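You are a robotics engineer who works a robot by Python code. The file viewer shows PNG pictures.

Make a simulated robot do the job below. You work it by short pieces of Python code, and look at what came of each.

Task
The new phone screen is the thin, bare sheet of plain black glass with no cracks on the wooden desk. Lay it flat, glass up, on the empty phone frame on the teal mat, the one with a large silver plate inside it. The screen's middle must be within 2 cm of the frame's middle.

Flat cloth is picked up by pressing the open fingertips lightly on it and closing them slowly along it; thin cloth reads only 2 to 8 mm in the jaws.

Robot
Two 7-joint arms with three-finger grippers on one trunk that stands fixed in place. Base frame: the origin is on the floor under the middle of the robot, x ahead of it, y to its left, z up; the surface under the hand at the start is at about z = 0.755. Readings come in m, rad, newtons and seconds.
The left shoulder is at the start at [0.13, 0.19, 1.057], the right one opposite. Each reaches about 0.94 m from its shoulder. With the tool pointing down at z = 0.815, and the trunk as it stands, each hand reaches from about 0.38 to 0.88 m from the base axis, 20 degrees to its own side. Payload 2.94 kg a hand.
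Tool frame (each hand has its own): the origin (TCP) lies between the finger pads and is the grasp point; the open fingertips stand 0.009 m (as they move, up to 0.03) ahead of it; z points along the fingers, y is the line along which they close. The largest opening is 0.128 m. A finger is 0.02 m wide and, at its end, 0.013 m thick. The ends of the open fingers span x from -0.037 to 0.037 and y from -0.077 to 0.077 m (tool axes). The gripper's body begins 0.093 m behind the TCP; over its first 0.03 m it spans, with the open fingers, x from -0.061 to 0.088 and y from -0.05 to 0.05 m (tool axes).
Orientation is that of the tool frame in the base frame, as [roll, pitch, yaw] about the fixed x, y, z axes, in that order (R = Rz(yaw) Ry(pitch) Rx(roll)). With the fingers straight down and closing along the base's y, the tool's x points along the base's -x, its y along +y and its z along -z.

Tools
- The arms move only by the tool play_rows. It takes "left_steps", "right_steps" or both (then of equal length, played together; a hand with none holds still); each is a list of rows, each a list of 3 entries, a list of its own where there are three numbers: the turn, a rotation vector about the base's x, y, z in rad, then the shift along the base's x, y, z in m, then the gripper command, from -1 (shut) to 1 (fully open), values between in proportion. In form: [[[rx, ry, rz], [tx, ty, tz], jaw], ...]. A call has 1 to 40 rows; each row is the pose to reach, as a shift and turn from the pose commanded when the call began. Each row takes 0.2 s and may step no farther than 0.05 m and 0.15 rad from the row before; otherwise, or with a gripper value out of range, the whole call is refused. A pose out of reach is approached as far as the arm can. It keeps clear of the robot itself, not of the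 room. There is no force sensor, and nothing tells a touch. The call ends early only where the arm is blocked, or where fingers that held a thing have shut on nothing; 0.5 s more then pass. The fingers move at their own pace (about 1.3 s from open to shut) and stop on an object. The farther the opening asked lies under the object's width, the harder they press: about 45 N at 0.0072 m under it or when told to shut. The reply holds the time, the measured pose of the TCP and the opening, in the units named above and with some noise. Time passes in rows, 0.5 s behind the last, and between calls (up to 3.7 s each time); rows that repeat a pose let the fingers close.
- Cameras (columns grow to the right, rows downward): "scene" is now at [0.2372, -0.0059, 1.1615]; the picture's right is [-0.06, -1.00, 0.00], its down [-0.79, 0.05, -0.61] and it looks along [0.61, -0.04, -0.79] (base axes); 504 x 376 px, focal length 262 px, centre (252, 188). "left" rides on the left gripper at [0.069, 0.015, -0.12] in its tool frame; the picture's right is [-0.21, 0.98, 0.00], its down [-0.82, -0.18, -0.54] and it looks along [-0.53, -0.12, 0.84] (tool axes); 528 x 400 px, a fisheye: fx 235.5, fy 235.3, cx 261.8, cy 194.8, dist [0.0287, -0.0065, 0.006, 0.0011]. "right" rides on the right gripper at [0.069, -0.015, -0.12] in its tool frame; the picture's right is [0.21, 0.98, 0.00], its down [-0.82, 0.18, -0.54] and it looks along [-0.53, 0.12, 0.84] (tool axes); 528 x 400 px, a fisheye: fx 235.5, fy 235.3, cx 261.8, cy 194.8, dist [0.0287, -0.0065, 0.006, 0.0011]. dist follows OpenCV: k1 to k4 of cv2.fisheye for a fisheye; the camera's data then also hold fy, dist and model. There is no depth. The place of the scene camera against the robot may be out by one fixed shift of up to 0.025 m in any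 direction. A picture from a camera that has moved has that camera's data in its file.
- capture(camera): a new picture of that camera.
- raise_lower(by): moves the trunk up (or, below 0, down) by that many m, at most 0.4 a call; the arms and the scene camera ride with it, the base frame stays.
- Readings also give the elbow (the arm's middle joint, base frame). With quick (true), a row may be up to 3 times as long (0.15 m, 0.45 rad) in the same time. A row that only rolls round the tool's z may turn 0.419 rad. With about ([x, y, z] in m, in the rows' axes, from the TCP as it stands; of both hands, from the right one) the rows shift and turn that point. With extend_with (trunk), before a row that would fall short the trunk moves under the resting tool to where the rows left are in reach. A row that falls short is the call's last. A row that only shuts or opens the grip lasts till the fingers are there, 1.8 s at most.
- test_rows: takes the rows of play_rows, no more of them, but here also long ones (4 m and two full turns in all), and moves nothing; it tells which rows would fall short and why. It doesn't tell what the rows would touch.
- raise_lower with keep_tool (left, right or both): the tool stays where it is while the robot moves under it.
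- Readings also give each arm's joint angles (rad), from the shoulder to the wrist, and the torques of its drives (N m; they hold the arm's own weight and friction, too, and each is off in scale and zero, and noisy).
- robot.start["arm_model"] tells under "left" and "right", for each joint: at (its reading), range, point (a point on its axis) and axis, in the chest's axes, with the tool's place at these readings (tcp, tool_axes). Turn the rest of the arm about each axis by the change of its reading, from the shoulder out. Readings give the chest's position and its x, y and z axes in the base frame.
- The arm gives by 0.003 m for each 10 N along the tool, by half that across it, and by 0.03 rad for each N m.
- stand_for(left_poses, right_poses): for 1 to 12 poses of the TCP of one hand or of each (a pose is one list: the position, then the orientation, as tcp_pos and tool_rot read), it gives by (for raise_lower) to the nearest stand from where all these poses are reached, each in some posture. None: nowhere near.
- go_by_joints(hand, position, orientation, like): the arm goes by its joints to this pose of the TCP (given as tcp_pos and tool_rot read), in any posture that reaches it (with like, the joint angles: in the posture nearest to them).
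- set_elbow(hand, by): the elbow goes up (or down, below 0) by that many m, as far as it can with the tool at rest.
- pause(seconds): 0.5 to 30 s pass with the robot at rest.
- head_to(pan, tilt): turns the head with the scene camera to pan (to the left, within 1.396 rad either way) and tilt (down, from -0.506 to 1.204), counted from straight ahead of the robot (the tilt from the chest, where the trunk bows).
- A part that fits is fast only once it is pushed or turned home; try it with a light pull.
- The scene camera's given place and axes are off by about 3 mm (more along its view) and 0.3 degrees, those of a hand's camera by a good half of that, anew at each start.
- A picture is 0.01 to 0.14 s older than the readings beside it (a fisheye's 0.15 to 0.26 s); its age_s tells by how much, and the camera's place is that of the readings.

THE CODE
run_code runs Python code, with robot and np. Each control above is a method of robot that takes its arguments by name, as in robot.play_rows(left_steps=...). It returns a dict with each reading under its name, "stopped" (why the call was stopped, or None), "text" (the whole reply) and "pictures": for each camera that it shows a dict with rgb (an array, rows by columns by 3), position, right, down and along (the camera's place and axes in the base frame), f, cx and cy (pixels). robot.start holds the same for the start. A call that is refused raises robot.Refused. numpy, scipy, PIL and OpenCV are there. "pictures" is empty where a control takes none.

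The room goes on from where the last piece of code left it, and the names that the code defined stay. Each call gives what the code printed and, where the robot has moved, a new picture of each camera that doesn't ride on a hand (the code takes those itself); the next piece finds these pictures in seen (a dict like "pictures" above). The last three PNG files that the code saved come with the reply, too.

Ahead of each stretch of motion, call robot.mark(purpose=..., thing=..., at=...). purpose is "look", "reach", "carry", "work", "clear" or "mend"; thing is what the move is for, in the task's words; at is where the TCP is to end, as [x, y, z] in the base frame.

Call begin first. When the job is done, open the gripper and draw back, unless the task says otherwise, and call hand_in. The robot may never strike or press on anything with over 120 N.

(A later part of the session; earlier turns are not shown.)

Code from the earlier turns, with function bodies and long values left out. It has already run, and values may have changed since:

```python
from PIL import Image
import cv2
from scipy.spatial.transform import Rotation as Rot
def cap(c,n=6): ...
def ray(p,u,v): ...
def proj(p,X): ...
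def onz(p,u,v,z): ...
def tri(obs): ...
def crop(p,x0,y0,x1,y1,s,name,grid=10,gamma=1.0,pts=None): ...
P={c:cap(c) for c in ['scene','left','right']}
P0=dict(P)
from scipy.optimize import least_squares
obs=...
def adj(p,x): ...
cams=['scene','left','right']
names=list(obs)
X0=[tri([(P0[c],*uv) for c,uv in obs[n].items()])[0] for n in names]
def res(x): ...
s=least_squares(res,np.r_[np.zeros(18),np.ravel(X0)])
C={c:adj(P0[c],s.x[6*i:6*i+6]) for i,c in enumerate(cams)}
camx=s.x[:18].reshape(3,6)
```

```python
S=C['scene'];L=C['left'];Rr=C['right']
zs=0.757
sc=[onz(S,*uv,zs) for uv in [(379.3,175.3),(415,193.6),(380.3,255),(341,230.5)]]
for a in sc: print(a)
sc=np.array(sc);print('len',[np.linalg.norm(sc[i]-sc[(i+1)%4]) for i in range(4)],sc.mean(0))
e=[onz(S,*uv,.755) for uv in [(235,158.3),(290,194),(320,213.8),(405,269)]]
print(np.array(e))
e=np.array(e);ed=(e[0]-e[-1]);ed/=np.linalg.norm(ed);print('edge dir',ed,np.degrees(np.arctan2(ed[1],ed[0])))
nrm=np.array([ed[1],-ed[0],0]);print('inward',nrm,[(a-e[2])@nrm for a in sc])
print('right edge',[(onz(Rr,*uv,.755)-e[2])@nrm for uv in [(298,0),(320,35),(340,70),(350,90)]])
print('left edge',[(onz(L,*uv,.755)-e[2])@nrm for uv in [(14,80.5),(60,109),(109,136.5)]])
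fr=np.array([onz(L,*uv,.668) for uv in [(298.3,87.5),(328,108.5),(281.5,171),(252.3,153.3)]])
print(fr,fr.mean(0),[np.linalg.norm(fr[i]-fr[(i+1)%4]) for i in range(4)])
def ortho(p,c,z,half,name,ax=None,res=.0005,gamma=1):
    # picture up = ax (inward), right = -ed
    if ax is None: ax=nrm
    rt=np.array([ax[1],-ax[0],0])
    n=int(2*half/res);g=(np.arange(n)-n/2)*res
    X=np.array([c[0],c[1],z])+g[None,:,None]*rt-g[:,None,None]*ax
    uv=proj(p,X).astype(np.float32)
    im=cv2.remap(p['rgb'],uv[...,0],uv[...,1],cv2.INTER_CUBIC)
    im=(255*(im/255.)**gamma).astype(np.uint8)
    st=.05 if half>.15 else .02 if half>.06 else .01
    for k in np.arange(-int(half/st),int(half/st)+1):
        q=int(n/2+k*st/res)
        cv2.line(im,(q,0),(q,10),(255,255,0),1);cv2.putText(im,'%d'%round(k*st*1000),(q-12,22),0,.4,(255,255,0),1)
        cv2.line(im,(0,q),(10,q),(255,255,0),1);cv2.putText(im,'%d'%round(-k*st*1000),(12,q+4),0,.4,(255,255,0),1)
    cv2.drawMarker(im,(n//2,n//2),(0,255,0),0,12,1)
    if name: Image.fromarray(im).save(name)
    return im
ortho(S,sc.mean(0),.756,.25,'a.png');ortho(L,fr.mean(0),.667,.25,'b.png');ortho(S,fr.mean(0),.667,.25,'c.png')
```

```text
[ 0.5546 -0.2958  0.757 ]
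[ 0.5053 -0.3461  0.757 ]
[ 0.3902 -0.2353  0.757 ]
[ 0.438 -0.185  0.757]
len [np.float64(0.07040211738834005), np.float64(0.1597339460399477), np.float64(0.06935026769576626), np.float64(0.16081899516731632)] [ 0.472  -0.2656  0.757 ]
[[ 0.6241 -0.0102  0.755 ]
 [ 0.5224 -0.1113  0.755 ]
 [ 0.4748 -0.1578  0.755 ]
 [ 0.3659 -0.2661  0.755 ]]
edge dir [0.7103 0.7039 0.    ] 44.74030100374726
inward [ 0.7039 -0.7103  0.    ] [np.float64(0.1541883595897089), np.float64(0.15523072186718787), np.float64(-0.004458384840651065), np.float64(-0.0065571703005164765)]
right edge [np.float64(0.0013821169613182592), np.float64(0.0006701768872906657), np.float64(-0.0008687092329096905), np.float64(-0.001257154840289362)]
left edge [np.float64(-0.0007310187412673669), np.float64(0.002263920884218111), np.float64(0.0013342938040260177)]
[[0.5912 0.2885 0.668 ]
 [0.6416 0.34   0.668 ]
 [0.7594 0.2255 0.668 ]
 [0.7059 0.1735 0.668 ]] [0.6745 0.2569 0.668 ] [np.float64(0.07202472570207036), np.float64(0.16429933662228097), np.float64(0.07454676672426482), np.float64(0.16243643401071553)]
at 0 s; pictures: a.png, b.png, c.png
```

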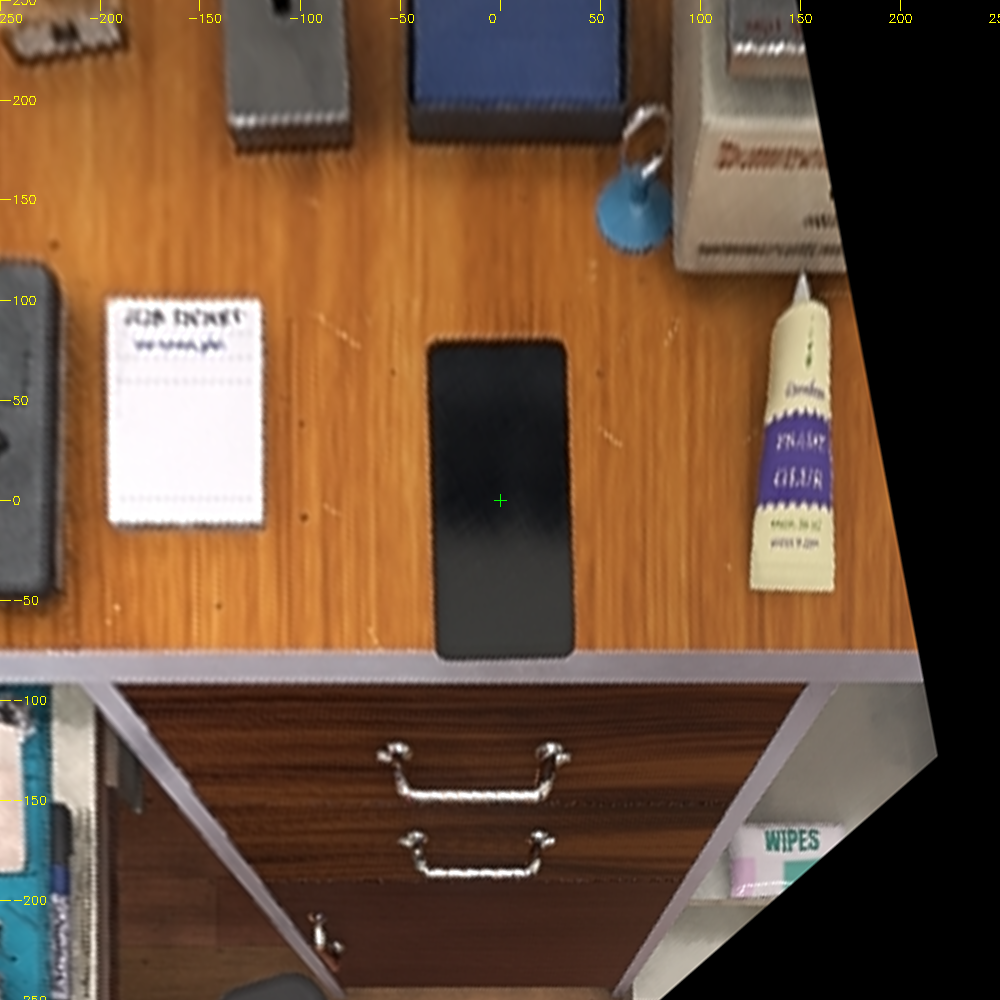

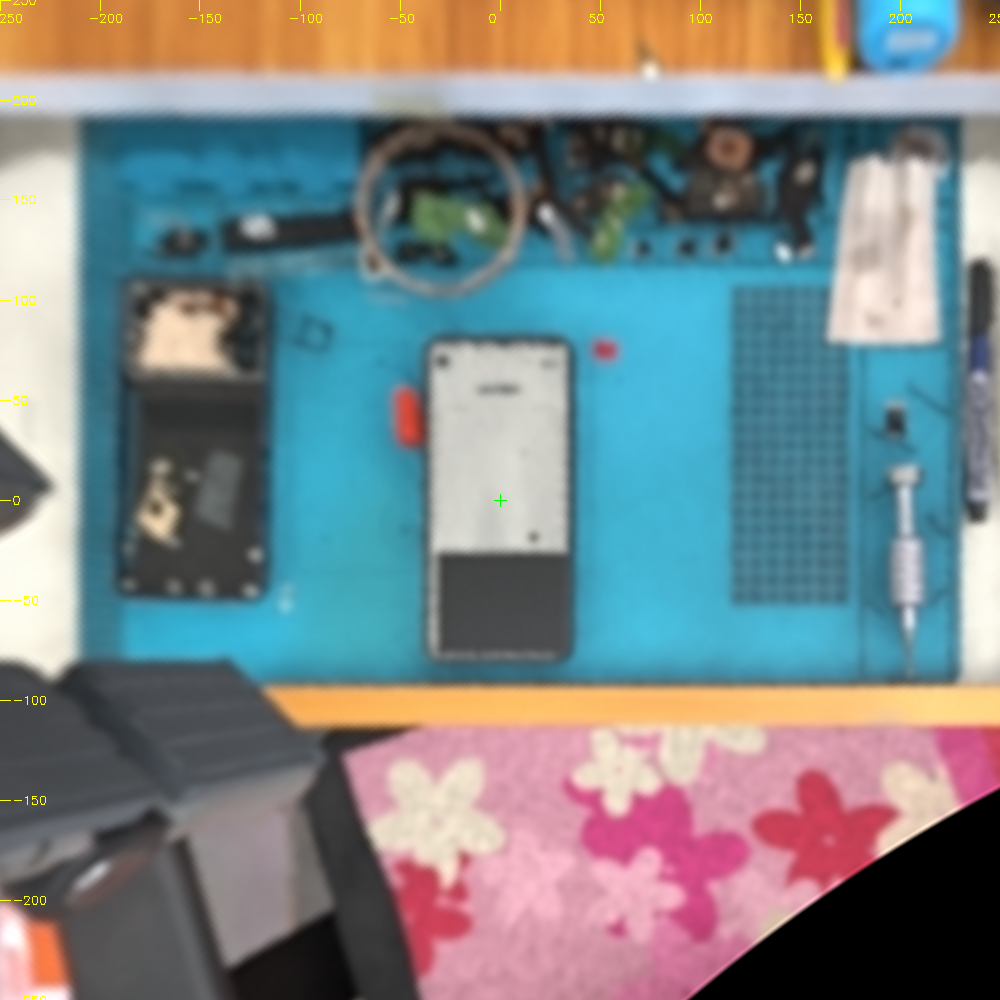

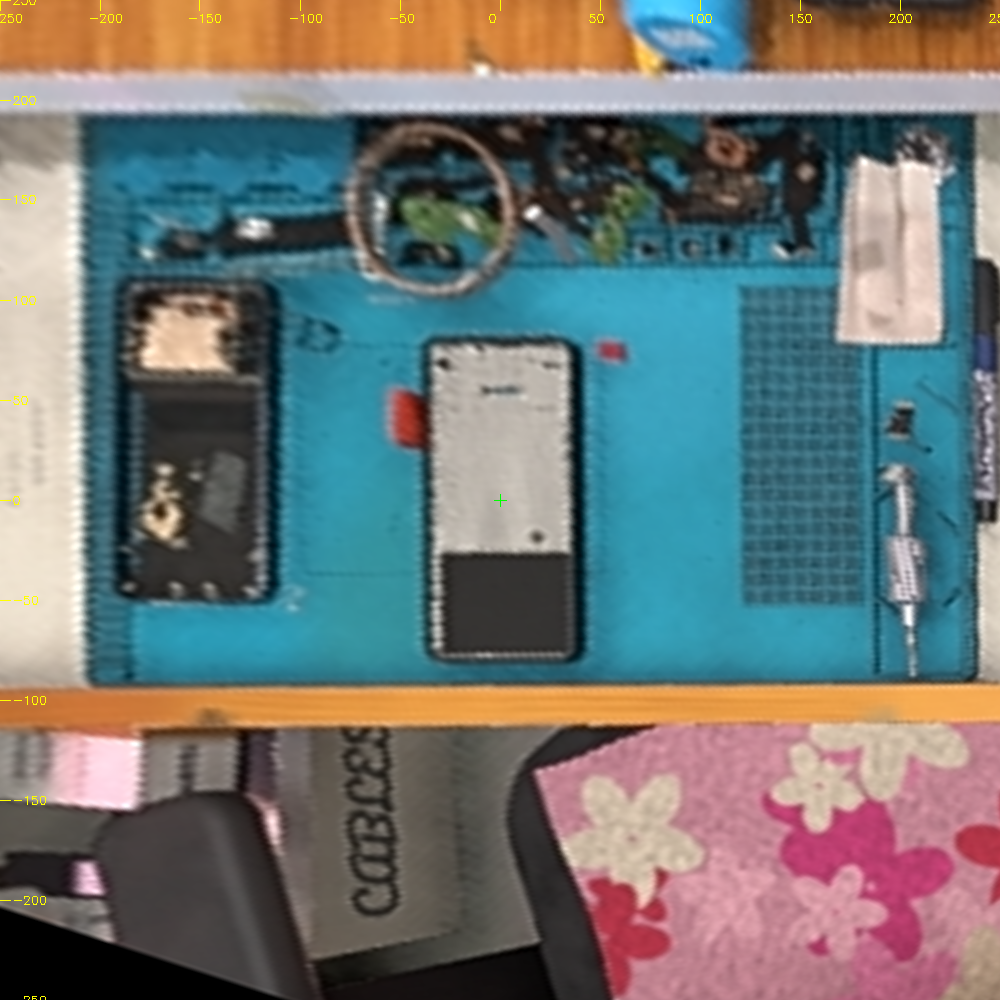

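```python
print('bottle base',onz(S,200,108,.755))
b=onz(S,200,108,.755)
for z in (.95,.98,1.0,1.02): print(z,proj(S,[b[0],b[1],z]))
scen=sc.mean(0);fcen=fr.mean(0)
sax=(sc[0]+sc[1]-sc[2]-sc[3]);sax/=np.linalg.norm(sax);syaw=np.arctan2(sax[1],sax[0])
fax=(fr[2]+fr[3]-fr[0]-fr[1]);fax/=np.linalg.norm(fax);fyaw=np.arctan2(fax[1],fax[0])
print(np.degrees([syaw,fyaw]))
st=robot.start
for h in ('left','right'):
    p0=np.array(st[h+'_tcp_pos'])
    rows=[[[0,0,syaw],list(np.array(p)-p0),0.3] for p in [(scen[0],scen[1],.84),(scen[0],scen[1],.782),(scen[0],scen[1],.83),(.5,0,.83),(fcen[0],fcen[1],.78),(fcen[0],fcen[1],.695)]]
    try:
        r=robot.test_rows(**{h+'_steps':rows});print(h,r['text'])
    except Exception as ex: print(h,ex)
    poses=[[scen[0],scen[1],.782,np.pi,0,np.pi+syaw],[scen[0],scen[1],.84,np.pi,0,np.pi+syaw],[fcen[0],fcen[1],.695,np.pi,0,np.pi+syaw],[fcen[0],fcen[1],.78,np.pi,0,np.pi+syaw]]
    print(robot.stand_for(**{h+'_poses':poses})['text'])
crop(P['right'],40,120,200,280,7,'a.png',gamma=.6)
crop(P['right'],320,130,490,300,7,'b.png',gamma=.6)
crop(P['scene'],280,0,450,70,8,'c.png',gamma=.7)
```

```text
bottle base [0.8086 0.0732 0.755 ]
0.95 [184.311  22.317]
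0.98 [181.0173   4.346 ]
1.0 [178.6382  -8.6342]
1.02 [176.095  -22.5105]
[-43.7143 -44.6159]
left left hand would fall short: row 5, 6 (row 5: joint 7 at its end (1 is at the shoulder); short by 0.068 m and 0.017 rad; another posture of the arm reaches the last pose; with extend_with the robot looks for a place from which the rows are in reach)
by: 0.0
right right hand would fall short: row 5, 6 (row 5: the arm would meet the other arm; short by 0.192 m and 0.0 rad; no clear posture reaches the last pose from here; it does with the tool turned by [0.384, -0.367, 0.0] rad about the base axes; with extend_with the robot looks for a place from which the rows are in reach)
by: None
at 0 s; pictures: scene, a.png, b.png, c.png
```

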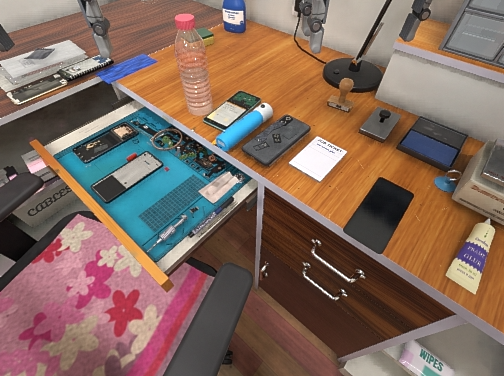

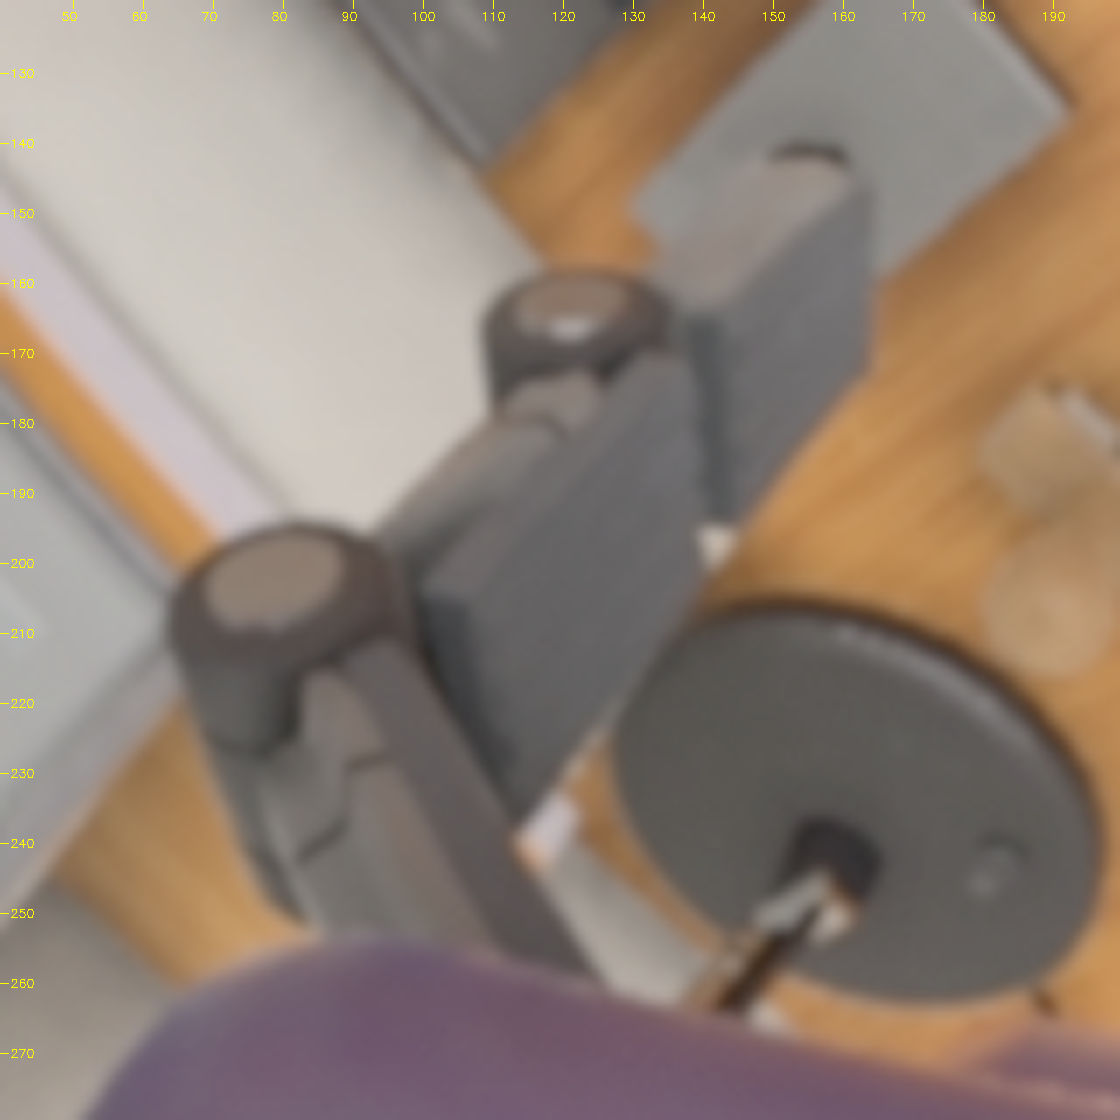

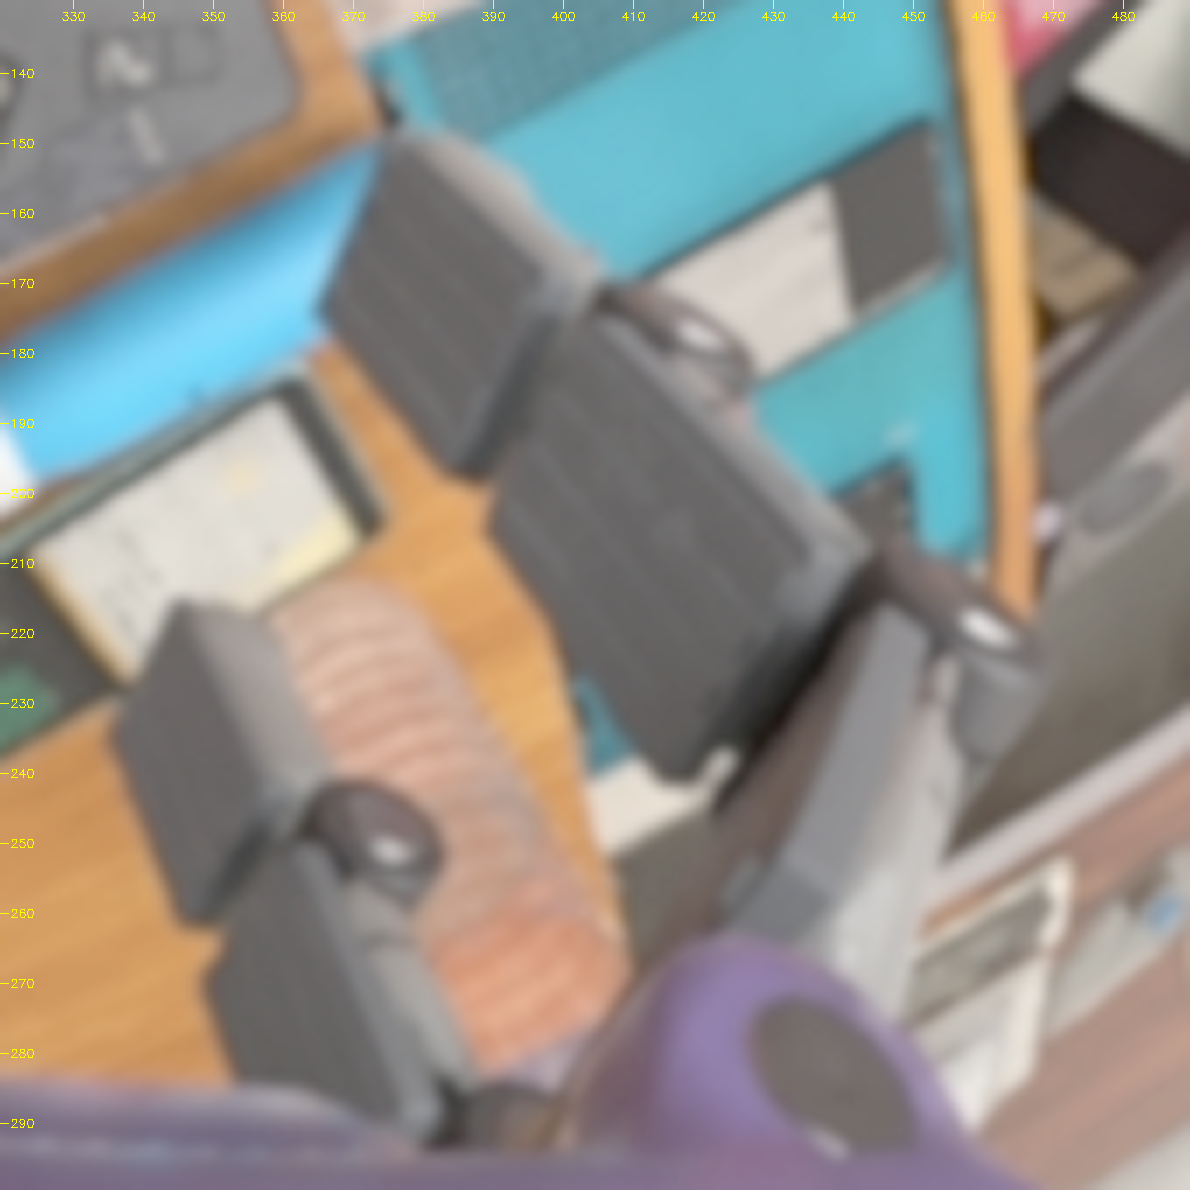

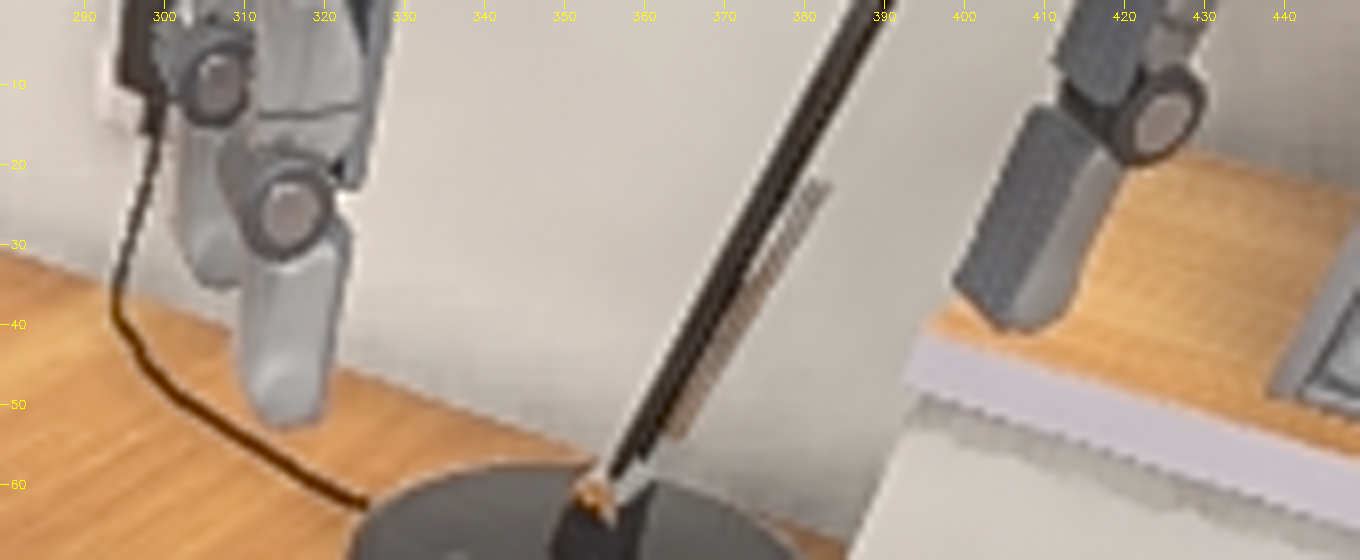

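```python
AM=st['arm_model']
def fk(h,q,rd=st):
    m=AM[h];R=np.eye(3);t=np.zeros(3);pts=[]
    for i in range(7):
        a=np.array(m['axis'][i]);a=a/np.linalg.norm(a);p=np.array(m['point'][i])
        pts.append(R@p+t)
        Ri=Rot.from_rotvec(a*(q[i]-m['at'][i])).as_matrix()
        t=R@(p-Ri@p)+t;R=R@Ri
    A=np.array(rd['chest axes']).T;c=np.array(rd['chest position'])
    return c+A@(R@np.array(m['tcp'])+t),A@R@np.array(m['tool_axes']).T,np.array([c+A@p for p in pts])
for h in ('left','right'):
    p,R,pts=fk(h,st[h+'_joint angles']);print(h,p,'\n',pts)
def Rd(yaw): return Rot.from_euler('xyz',[np.pi,0,np.pi+yaw]).as_matrix()
def ik(h,pos,R,ez,q0):
    def f(q):
        p,Rq,pts=fk(h,q)
        return np.r_[(p-pos)*10,Rot.from_matrix(Rq@R.T).as_rotvec()*3,(pts[3,2]-ez)*.5]
    s=least_squares(f,q0);return s.x,fk(h,s.x)[2][3],s.cost
q0=np.array(st['left_joint angles'])
for nm,pos in [('scr',[*scen[:2],.782]),('frame hi',[*fcen[:2],.76]),('frame',[*fcen[:2],.695])]:
    for ez in (.9,.95,1.0,1.05,1.1,1.15):
        print(nm,ez,*ik('left',np.array(pos),Rd(syaw),ez,q0))
p0=np.array(st['left_tcp_pos'])
for yaw in (syaw,syaw+np.pi):
    rows=[[[0,0,yaw],list(np.array(p)-p0),0.3] for p in [(scen[0],scen[1],.83),(scen[0],scen[1],.782),(scen[0],scen[1],.82),(.5,0,.82),(fcen[0],fcen[1],.74),(fcen[0],fcen[1],.695)]]
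    r=robot.test_rows(left_steps=rows);print(r)
```

```text
left [0.5928 0.2199 1.0005] 
 [[0.0964 0.1264 1.0454]
 [0.1293 0.1906 1.0562]
 [0.2011 0.2727 1.0626]
 [0.3892 0.445  1.0916]
 [0.4706 0.3864 1.1415]
 [0.593  0.2198 1.2386]
 [0.593  0.2198 1.1836]]
right [ 0.6197 -0.1978  0.9983] 
 [[ 0.0965 -0.1248  1.0454]
 [ 0.1296 -0.1888  1.0571]
 [ 0.2083 -0.2641  1.0631]
 [ 0.4111 -0.4192  1.0906]
 [ 0.4941 -0.3618  1.1391]
 [ 0.6195 -0.1975  1.2363]
 [ 0.6196 -0.1975  1.1813]]
scr 0.9 [ 1.7924  0.0229 -0.8628  1.4149 -2.1917  1.9894 -2.3975] [0.4267 0.0465 0.9   ] 7.034964717815538e-19
scr 0.95 [ 1.9392  0.1293 -1.0602  1.4205 -1.9465  1.8146 -2.2966] [0.4552 0.0641 0.95  ] 4.927038073053279e-30
scr 1.0 [ 2.0802  0.1957 -1.2406  1.4243 -1.7557  1.6473 -2.2475] [0.4703 0.0713 1.    ] 3.0428217200168203e-21
scr 1.05 [ 2.2222  0.2327 -1.4179  1.4266 -1.583   1.4824 -2.231 ] [0.4753 0.0705 1.05  ] 8.529522654240604e-28
scr 1.1 [ 2.3698  0.2424 -1.6002  1.4273 -1.4067  1.315  -2.2438] [0.4706 0.0623 1.1   ] 1.9582191632985327e-30
scr 1.15 [ 2.5285  0.2208 -1.7967  1.426  -1.2008  1.1399 -2.2946] [0.455  0.0454 1.15  ] 2.53021693249883e-19
frame hi 0.9 [ 1.3927  0.9462 -0.3823  1.4927 -2.0823  1.9119 -3.3545] [0.3861 0.4019 0.9   ] 3.7459328754976545e-19
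frame hi 0.95 [ 1.4976  1.0962 -0.6509  1.4986 -1.8785  1.7422 -3.2779] [0.3877 0.4279 0.95  ] 4.421200120515859e-24
frame hi 1.0 [ 1.6544  1.206  -0.9491  1.5058 -1.7121  1.5778 -3.2397] [0.3911 0.4399 1.    ] 1.261109163803001e-25
frame hi 1.05 [ 1.867   1.2729 -1.2945  1.5118 -1.5601  1.4143 -3.2285] [0.3961 0.4402 1.05  ] 6.672340357961343e-23
frame hi 1.1 [ 2.1217  1.2859 -1.6835  1.5132 -1.4036  1.2467 -3.2437] [0.4029 0.4291 1.1   ] 8.19890567294551e-18
frame hi 1.15 [ 2.3804  1.2319 -2.0905  1.5081 -1.2127  1.0688 -3.2962] [0.4118 0.4042 1.15  ] 7.150430231725902e-30
frame 0.9 [ 1.3705  0.9891 -0.5583  1.4471 -2.0291  1.7101 -3.3386] [0.3771 0.4127 0.9   ] 4.216540628542868e-30
frame 0.95 [ 1.5052  1.1149 -0.8486  1.4539 -1.8428  1.545  -3.2749] [0.3856 0.4302 0.95  ] 8.72832045423051e-20
frame 1.0 [ 1.6916  1.1984 -1.1766  1.4604 -1.6779  1.3798 -3.2426] [0.3958 0.4348 1.    ] 3.8552699993735056e-19
frame 1.05 [ 1.9246  1.2315 -1.5493  1.4636 -1.5135  1.2096 -3.2379] [0.4078 0.4271 1.05  ] 3.961838840938606e-30
frame 1.1 [ 2.1784  1.2003 -1.9543  1.4607 -1.3204  1.0275 -3.2694] [0.4218 0.4055 1.1   ] 2.366524056016767e-22
frame 1.15 [ 2.4157  1.0827 -2.3804  1.4521 -1.0301  0.8215 -3.3775] [0.439 0.363 1.15 ] 2.884603698162993e-26
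{'stopped': None, 'text': 'left hand would fall short: row 5, 6 (row 5: joint 7 at its end (1 is at the shoulder); short by 0.074 m and 0.0 rad; another posture of the arm reaches the last pose; with extend_with the robot looks for a place from which the rows are in reach)', 'left hand would fall short': 'row 5, 6 (row 5: joint 7 at its end (1 is at the shoulder); short by 0.074 m and 0.0 rad; another posture of the arm reaches the last pose; with extend_with the robot looks for a place from which the rows are in reach)', 'pictures': {}}
{'stopped': None, 'text': 'every row is in reach', 'every row is in reach': '', 'pictures': {}}
at 0 s; pictures: scene
```

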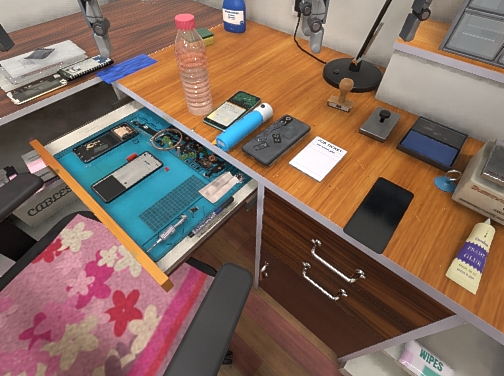

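```python
from scipy.interpolate import CubicSpline
gy=syaw+np.pi
def path(way,n):
    way=np.array(way,float);d=np.r_[0,np.cumsum(np.linalg.norm(np.diff(way,axis=0),axis=1))]
    cs=CubicSpline(d/d[-1],way,bc_type='natural')
    t=np.arange(1,n+1)/n;s=(1-np.cos(np.pi*t))/2
    return cs(s),s
for dx in (0,.02,.04,.06):
  for z in (.81,.84,.88):
    rows=[[[0,0,y],list(np.array(p)-p0),0.3] for y,p in [(gy*.6,(.46,0,.87)),(gy,(.43,-.16,.825)),(gy,(scen[0]+dx,scen[1]+dx*.6,z))]]
    print(dx,z,robot.test_rows(left_steps=rows)['text'][:130])
# shelf, scale, armrest positions
print('shelf foot',onz(S,377,98,.755),(onz(S,377,98,.755)-e[2])@nrm)
print('armrest',tri([(S,238,266),(L,146,54),(Rr,368,36)]))
print('tray lip',tri([(S,168.5,279),(L,194,8.5)]))
```

```text
0 0.81 every row is in reach
0 0.84 every row is in reach
0 0.88 left hand would fall short: row 3 (row 3: the arm would meet the other arm; short by 0.01 m and 0.0 rad; the last pose is in reach
0.02 0.81 every row is in reach
0.02 0.84 every row is in reach
0.02 0.88 left hand would fall short: row 3 (row 3: the arm would meet the other arm; short by 0.015 m and 0.0 rad; the last pose is in reac
0.04 0.81 every row is in reach
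0.04 0.84 every row is in reach
0.04 0.88 left hand would fall short: row 3 (row 3: the arm would meet the other arm; short by 0.028 m and 0.0 rad; the last pose is in reac
0.06 0.81 left hand would fall short: row 3 (row 3: the arm would meet the other arm; short by 0.013 m and 0.0 rad; another posture of the a
0.06 0.84 left hand would fall short: row 3 (row 3: the arm would meet the other arm; short by 0.015 m and 0.0 rad; the last pose is in reac
0.06 0.88 left hand would fall short: row 3 (row 3: the arm would meet the other arm; short by 0.049 m and 0.0 rad; the last pose is in reac
shelf foot [ 0.8199 -0.3906  0.755 ] 0.4083055913336741
armrest (array([ 0.441 , -0.006 ,  0.6113]), [array([1.1, 2.1]), array([-0.9,  0.6]), array([1.5, 2.3])])
tray lip (array([0.4034, 0.1304, 0.6662]), [array([-3.8,  2.9]), array([-2.6,  3.5])])
at 0 s; pictures: scene
```

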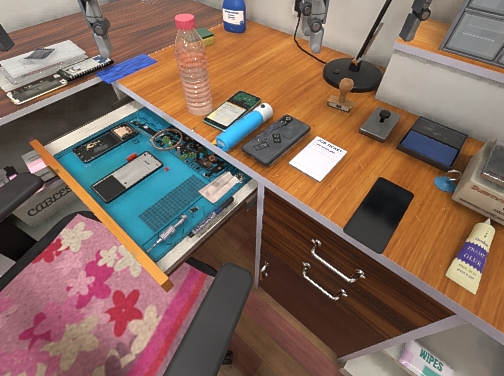

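```python
def jaw(g): return g/.064-1
hov=np.array([scen[0],scen[1],.812])
pts,s=path([p0,(.47,.02,.885),(.437,-.15,.83),hov],26)
R0=Rot.from_euler('xyz',st['left_tool_rot'])
rv=(Rot.from_matrix(Rd(gy))*R0.inv()).as_rotvec();print(rv)
rows=[[list(rv*si),list(p-p0),float(1+(jaw(.086)-1)*min(1,si*1.5))] for p,si in zip(pts,s)]
print(np.max(np.linalg.norm(np.diff(pts,axis=0),axis=1)),np.max(np.diff(s))*gy)
t=robot.test_rows(left_steps=rows)['text'];print(t)
if t.startswith('every'):
    robot.mark(purpose='reach',thing='new phone screen',at=[float(scen[0]),float(scen[1]),.78])
    r=robot.play_rows(left_steps=rows);print(r['text'])
    cmd=hov.copy();cmdR=Rot.from_matrix(Rd(gy))
    P1={c:cap(c) for c in ['scene','left','right']};r1=r
    for c in P1: Image.fromarray(P1[c]['rgb']).resize((P1[c]['rgb'].shape[1]*3,P1[c]['rgb'].shape[0]*3),Image.LANCZOS).save(c+'.png')
```

```text
[-0.0009  0.0012  2.376 ]
0.035025400102191816 0.14335633720361418
every row is in reach
clock: 5.5
left_tcp_pos: [0.471, -0.2641, 0.8133]
left_tool_rot: [3.137, 0.0, -0.768]
left_finger_gap: 0.0861
left_joint angles: [2.128, 0.215, -1.222, 1.445, -1.705, 1.667, 0.904]
left_joint torques: [18.32, 3.24, 9.13, 1.52, -0.04, -0.2, 0.06]
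left_elbow: [0.4748, 0.0734, 1.0218]
right_tcp_pos: [0.6203, -0.198, 0.9998]
right_tool_rot: [3.14, 0.001, -3.141]
right_finger_gap: 0.1283
right_joint angles: [1.997, 1.225, -0.798, 1.648, -1.475, 2.009, -2.224]
right_joint torques: [23.4, 5.19, 8.73, -0.31, -0.06, -0.16, 0.1]
right_elbow: [0.4121, -0.4176, 1.0935]
left joints allow a turn about the tool's z of: [0.524, -2.094]
trunk travel left (down, up): [-0.259, 0.289]
chest position: [0.0815, 0.0003, 1.0594]
chest axes: [[0.8034, 0.0, -0.5954], [0.0, 1.0, 0.0001], [0.5954, -0.0001, 0.8034]]
head pan, tilt: [-0.065, 0.908]
at 6 s; pictures: scene, scene.png, left.png, right.png
```

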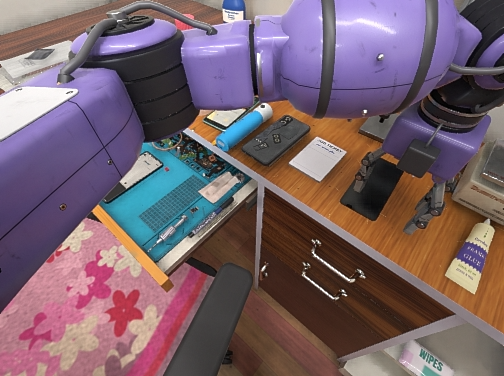

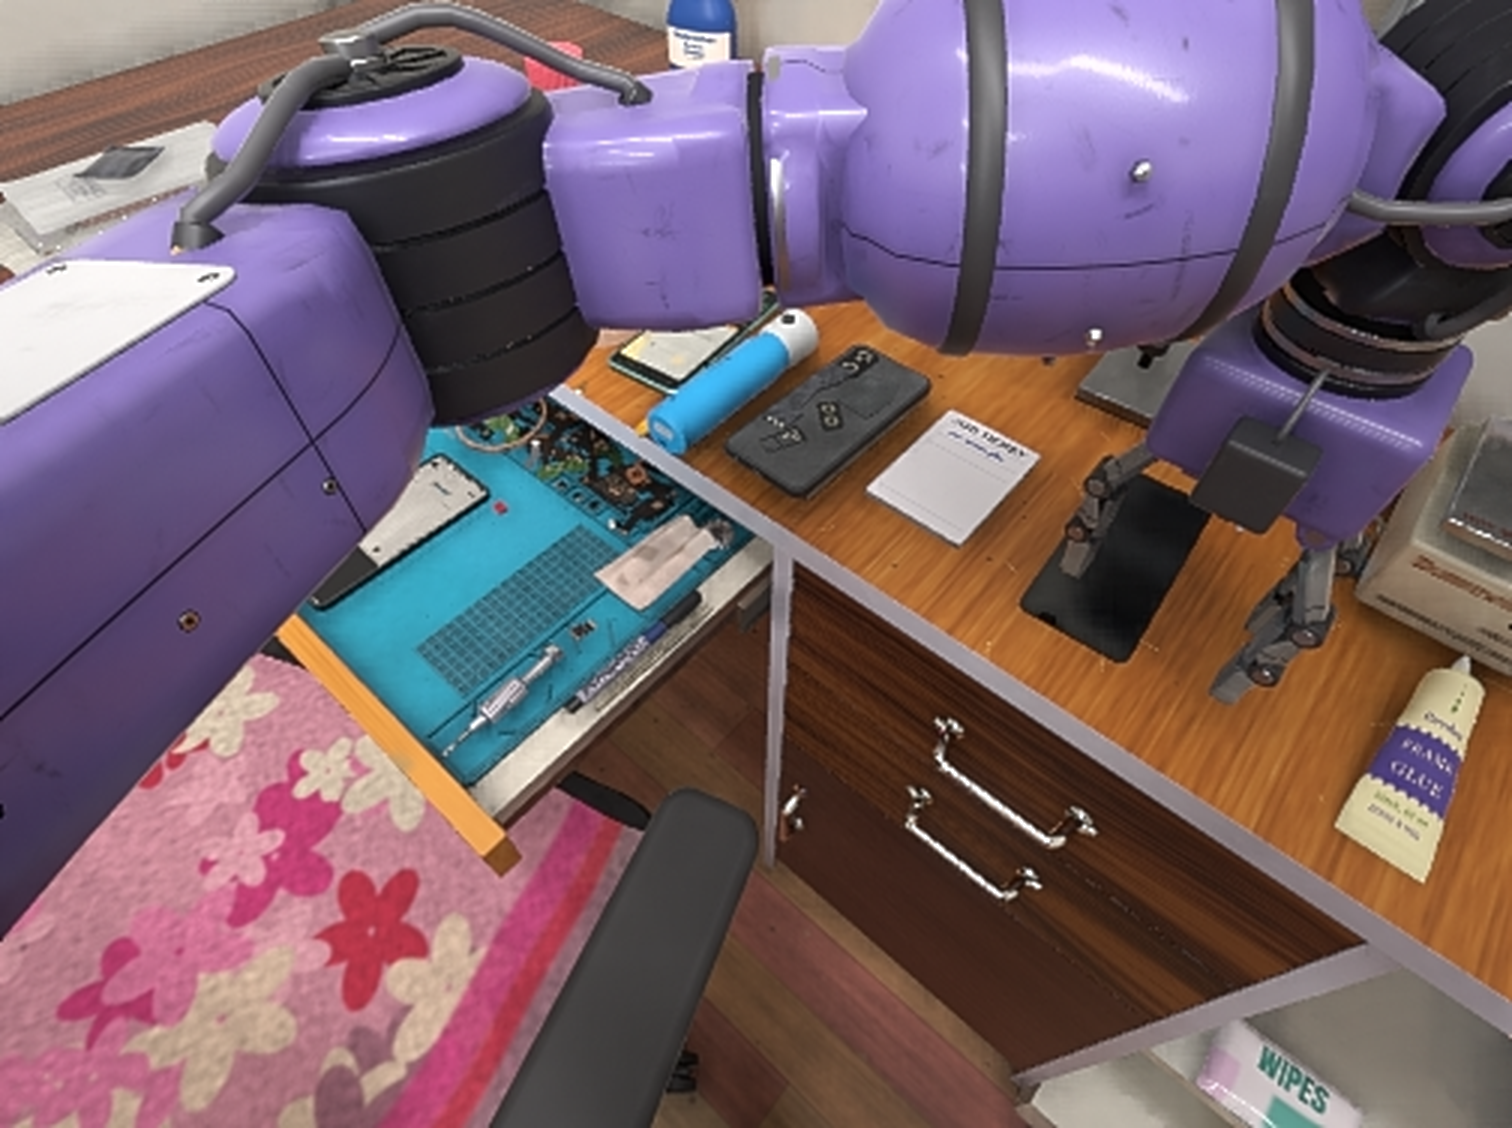

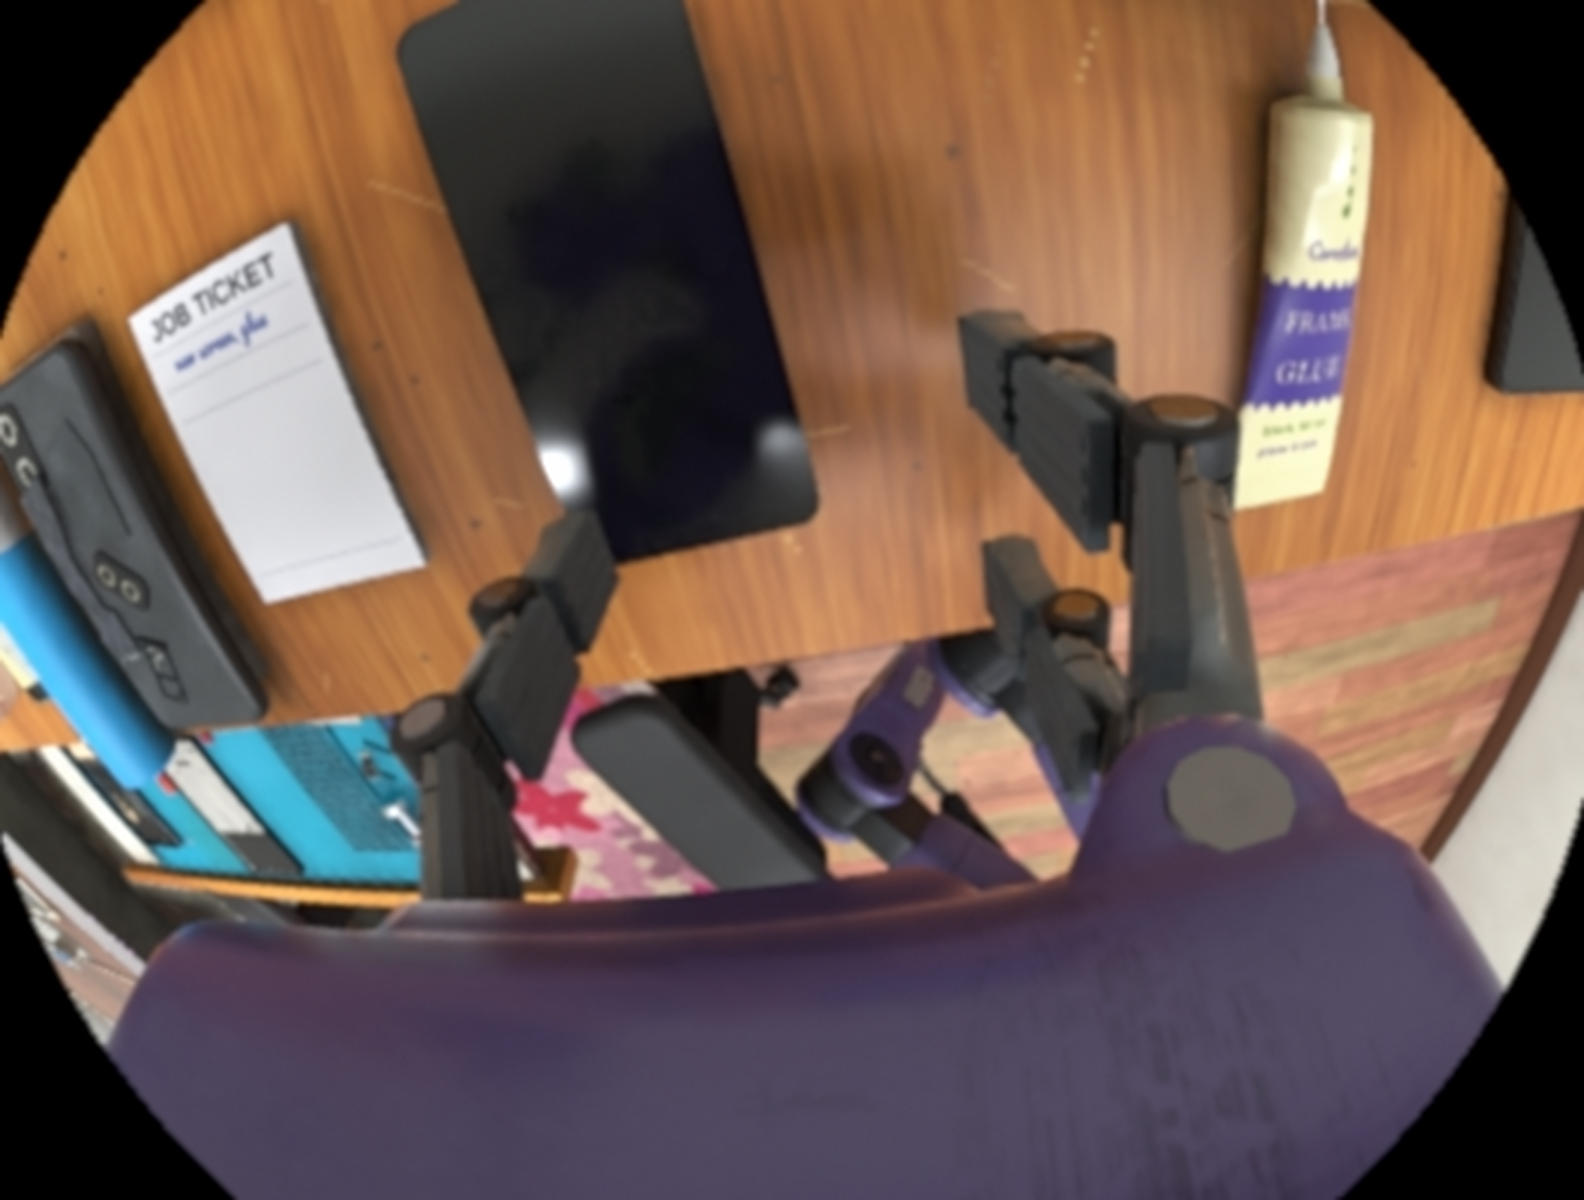

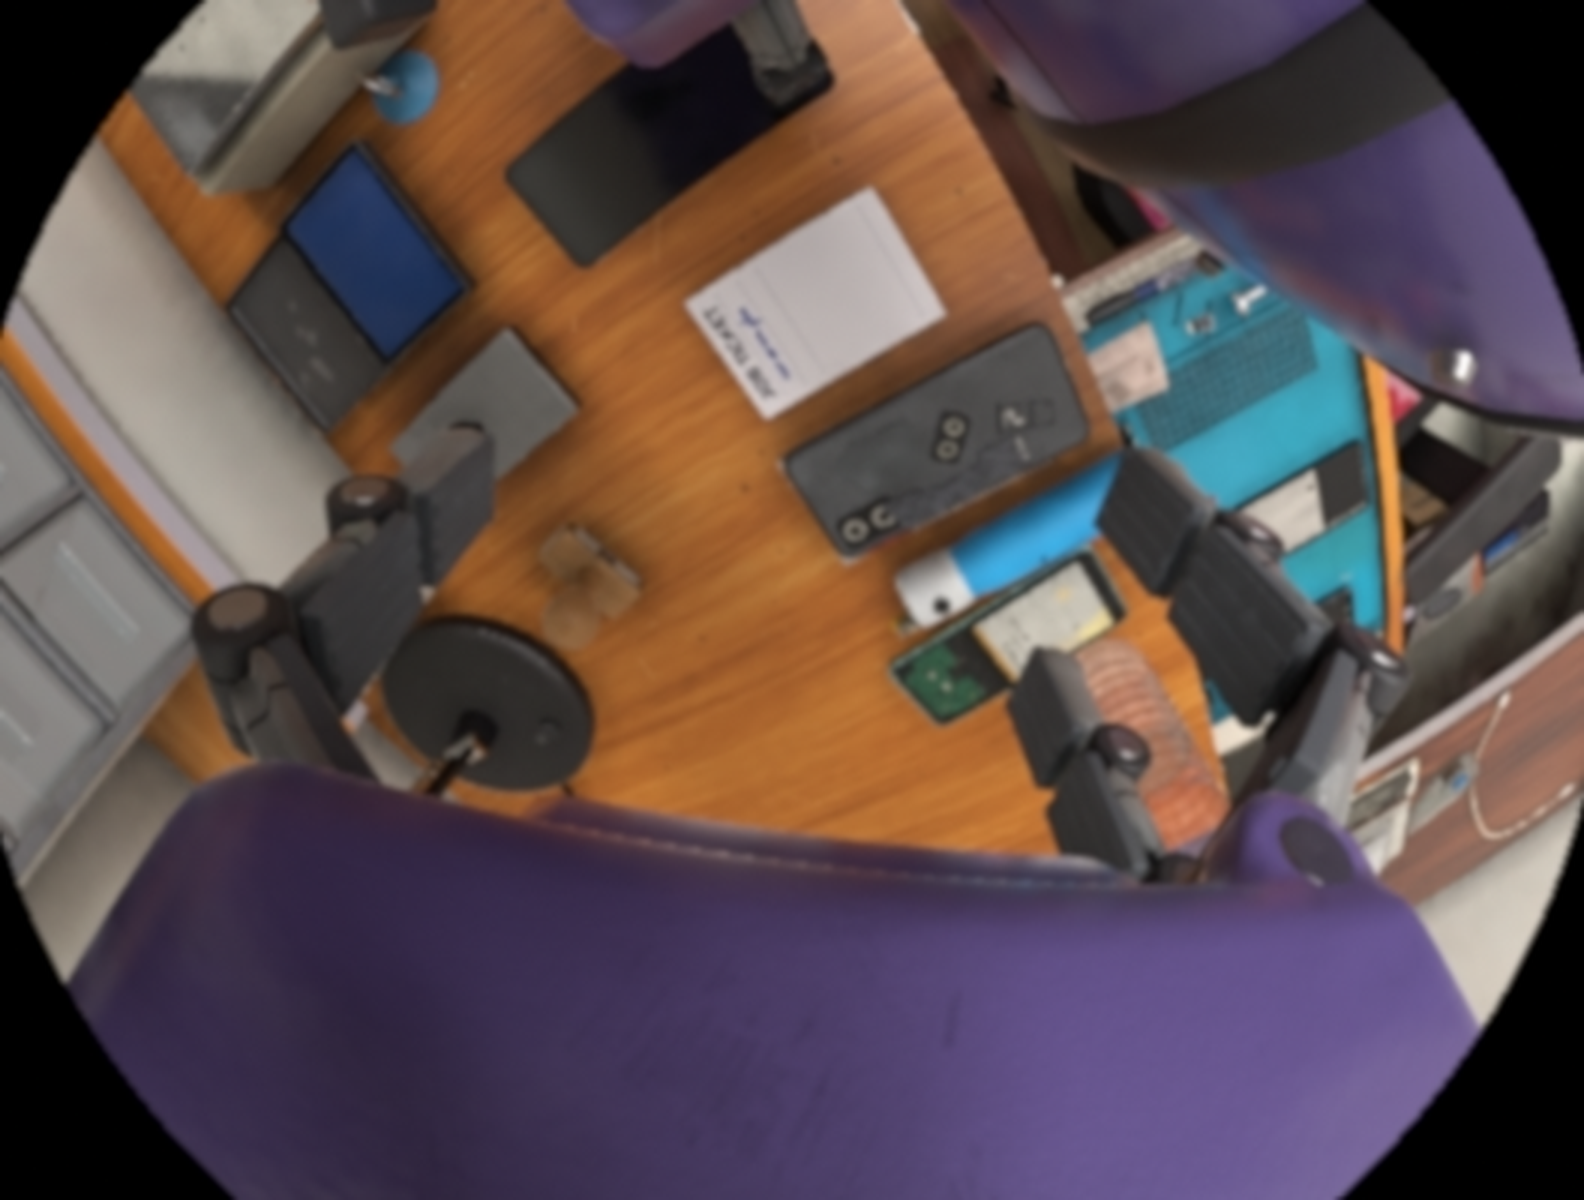

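```python
S1=adj(P1['scene'],camx[0]);R1=adj(P1['right'],camx[2]);L1=P1['left']
print(P1['scene']['position'],P0['scene']['position'],L1['position'],L1['along'])
c1=scen+.04*nrm+.035*ed
print(c1)
ims=[ortho(p,c1,.756,.14,None,res=.0004,gamma=.7) for p in (S1,L1,R1)]
Image.fromarray(np.hstack(ims)).save('a.png')
crop(P1['scene'],325,140,455,245,10,'b.png',gamma=.55)
crop(P1['left'],150,80,390,280,6,'c.png',gamma=.55)
```

```text
[ 0.237  -0.006   1.1624] [ 0.2372 -0.0059  1.1615] [ 0.5113 -0.3235  0.9322] [-0.3009  0.4485 -0.8416]
[ 0.525  -0.2693  0.757 ]
at 6 s; pictures: b.png, c.png
```

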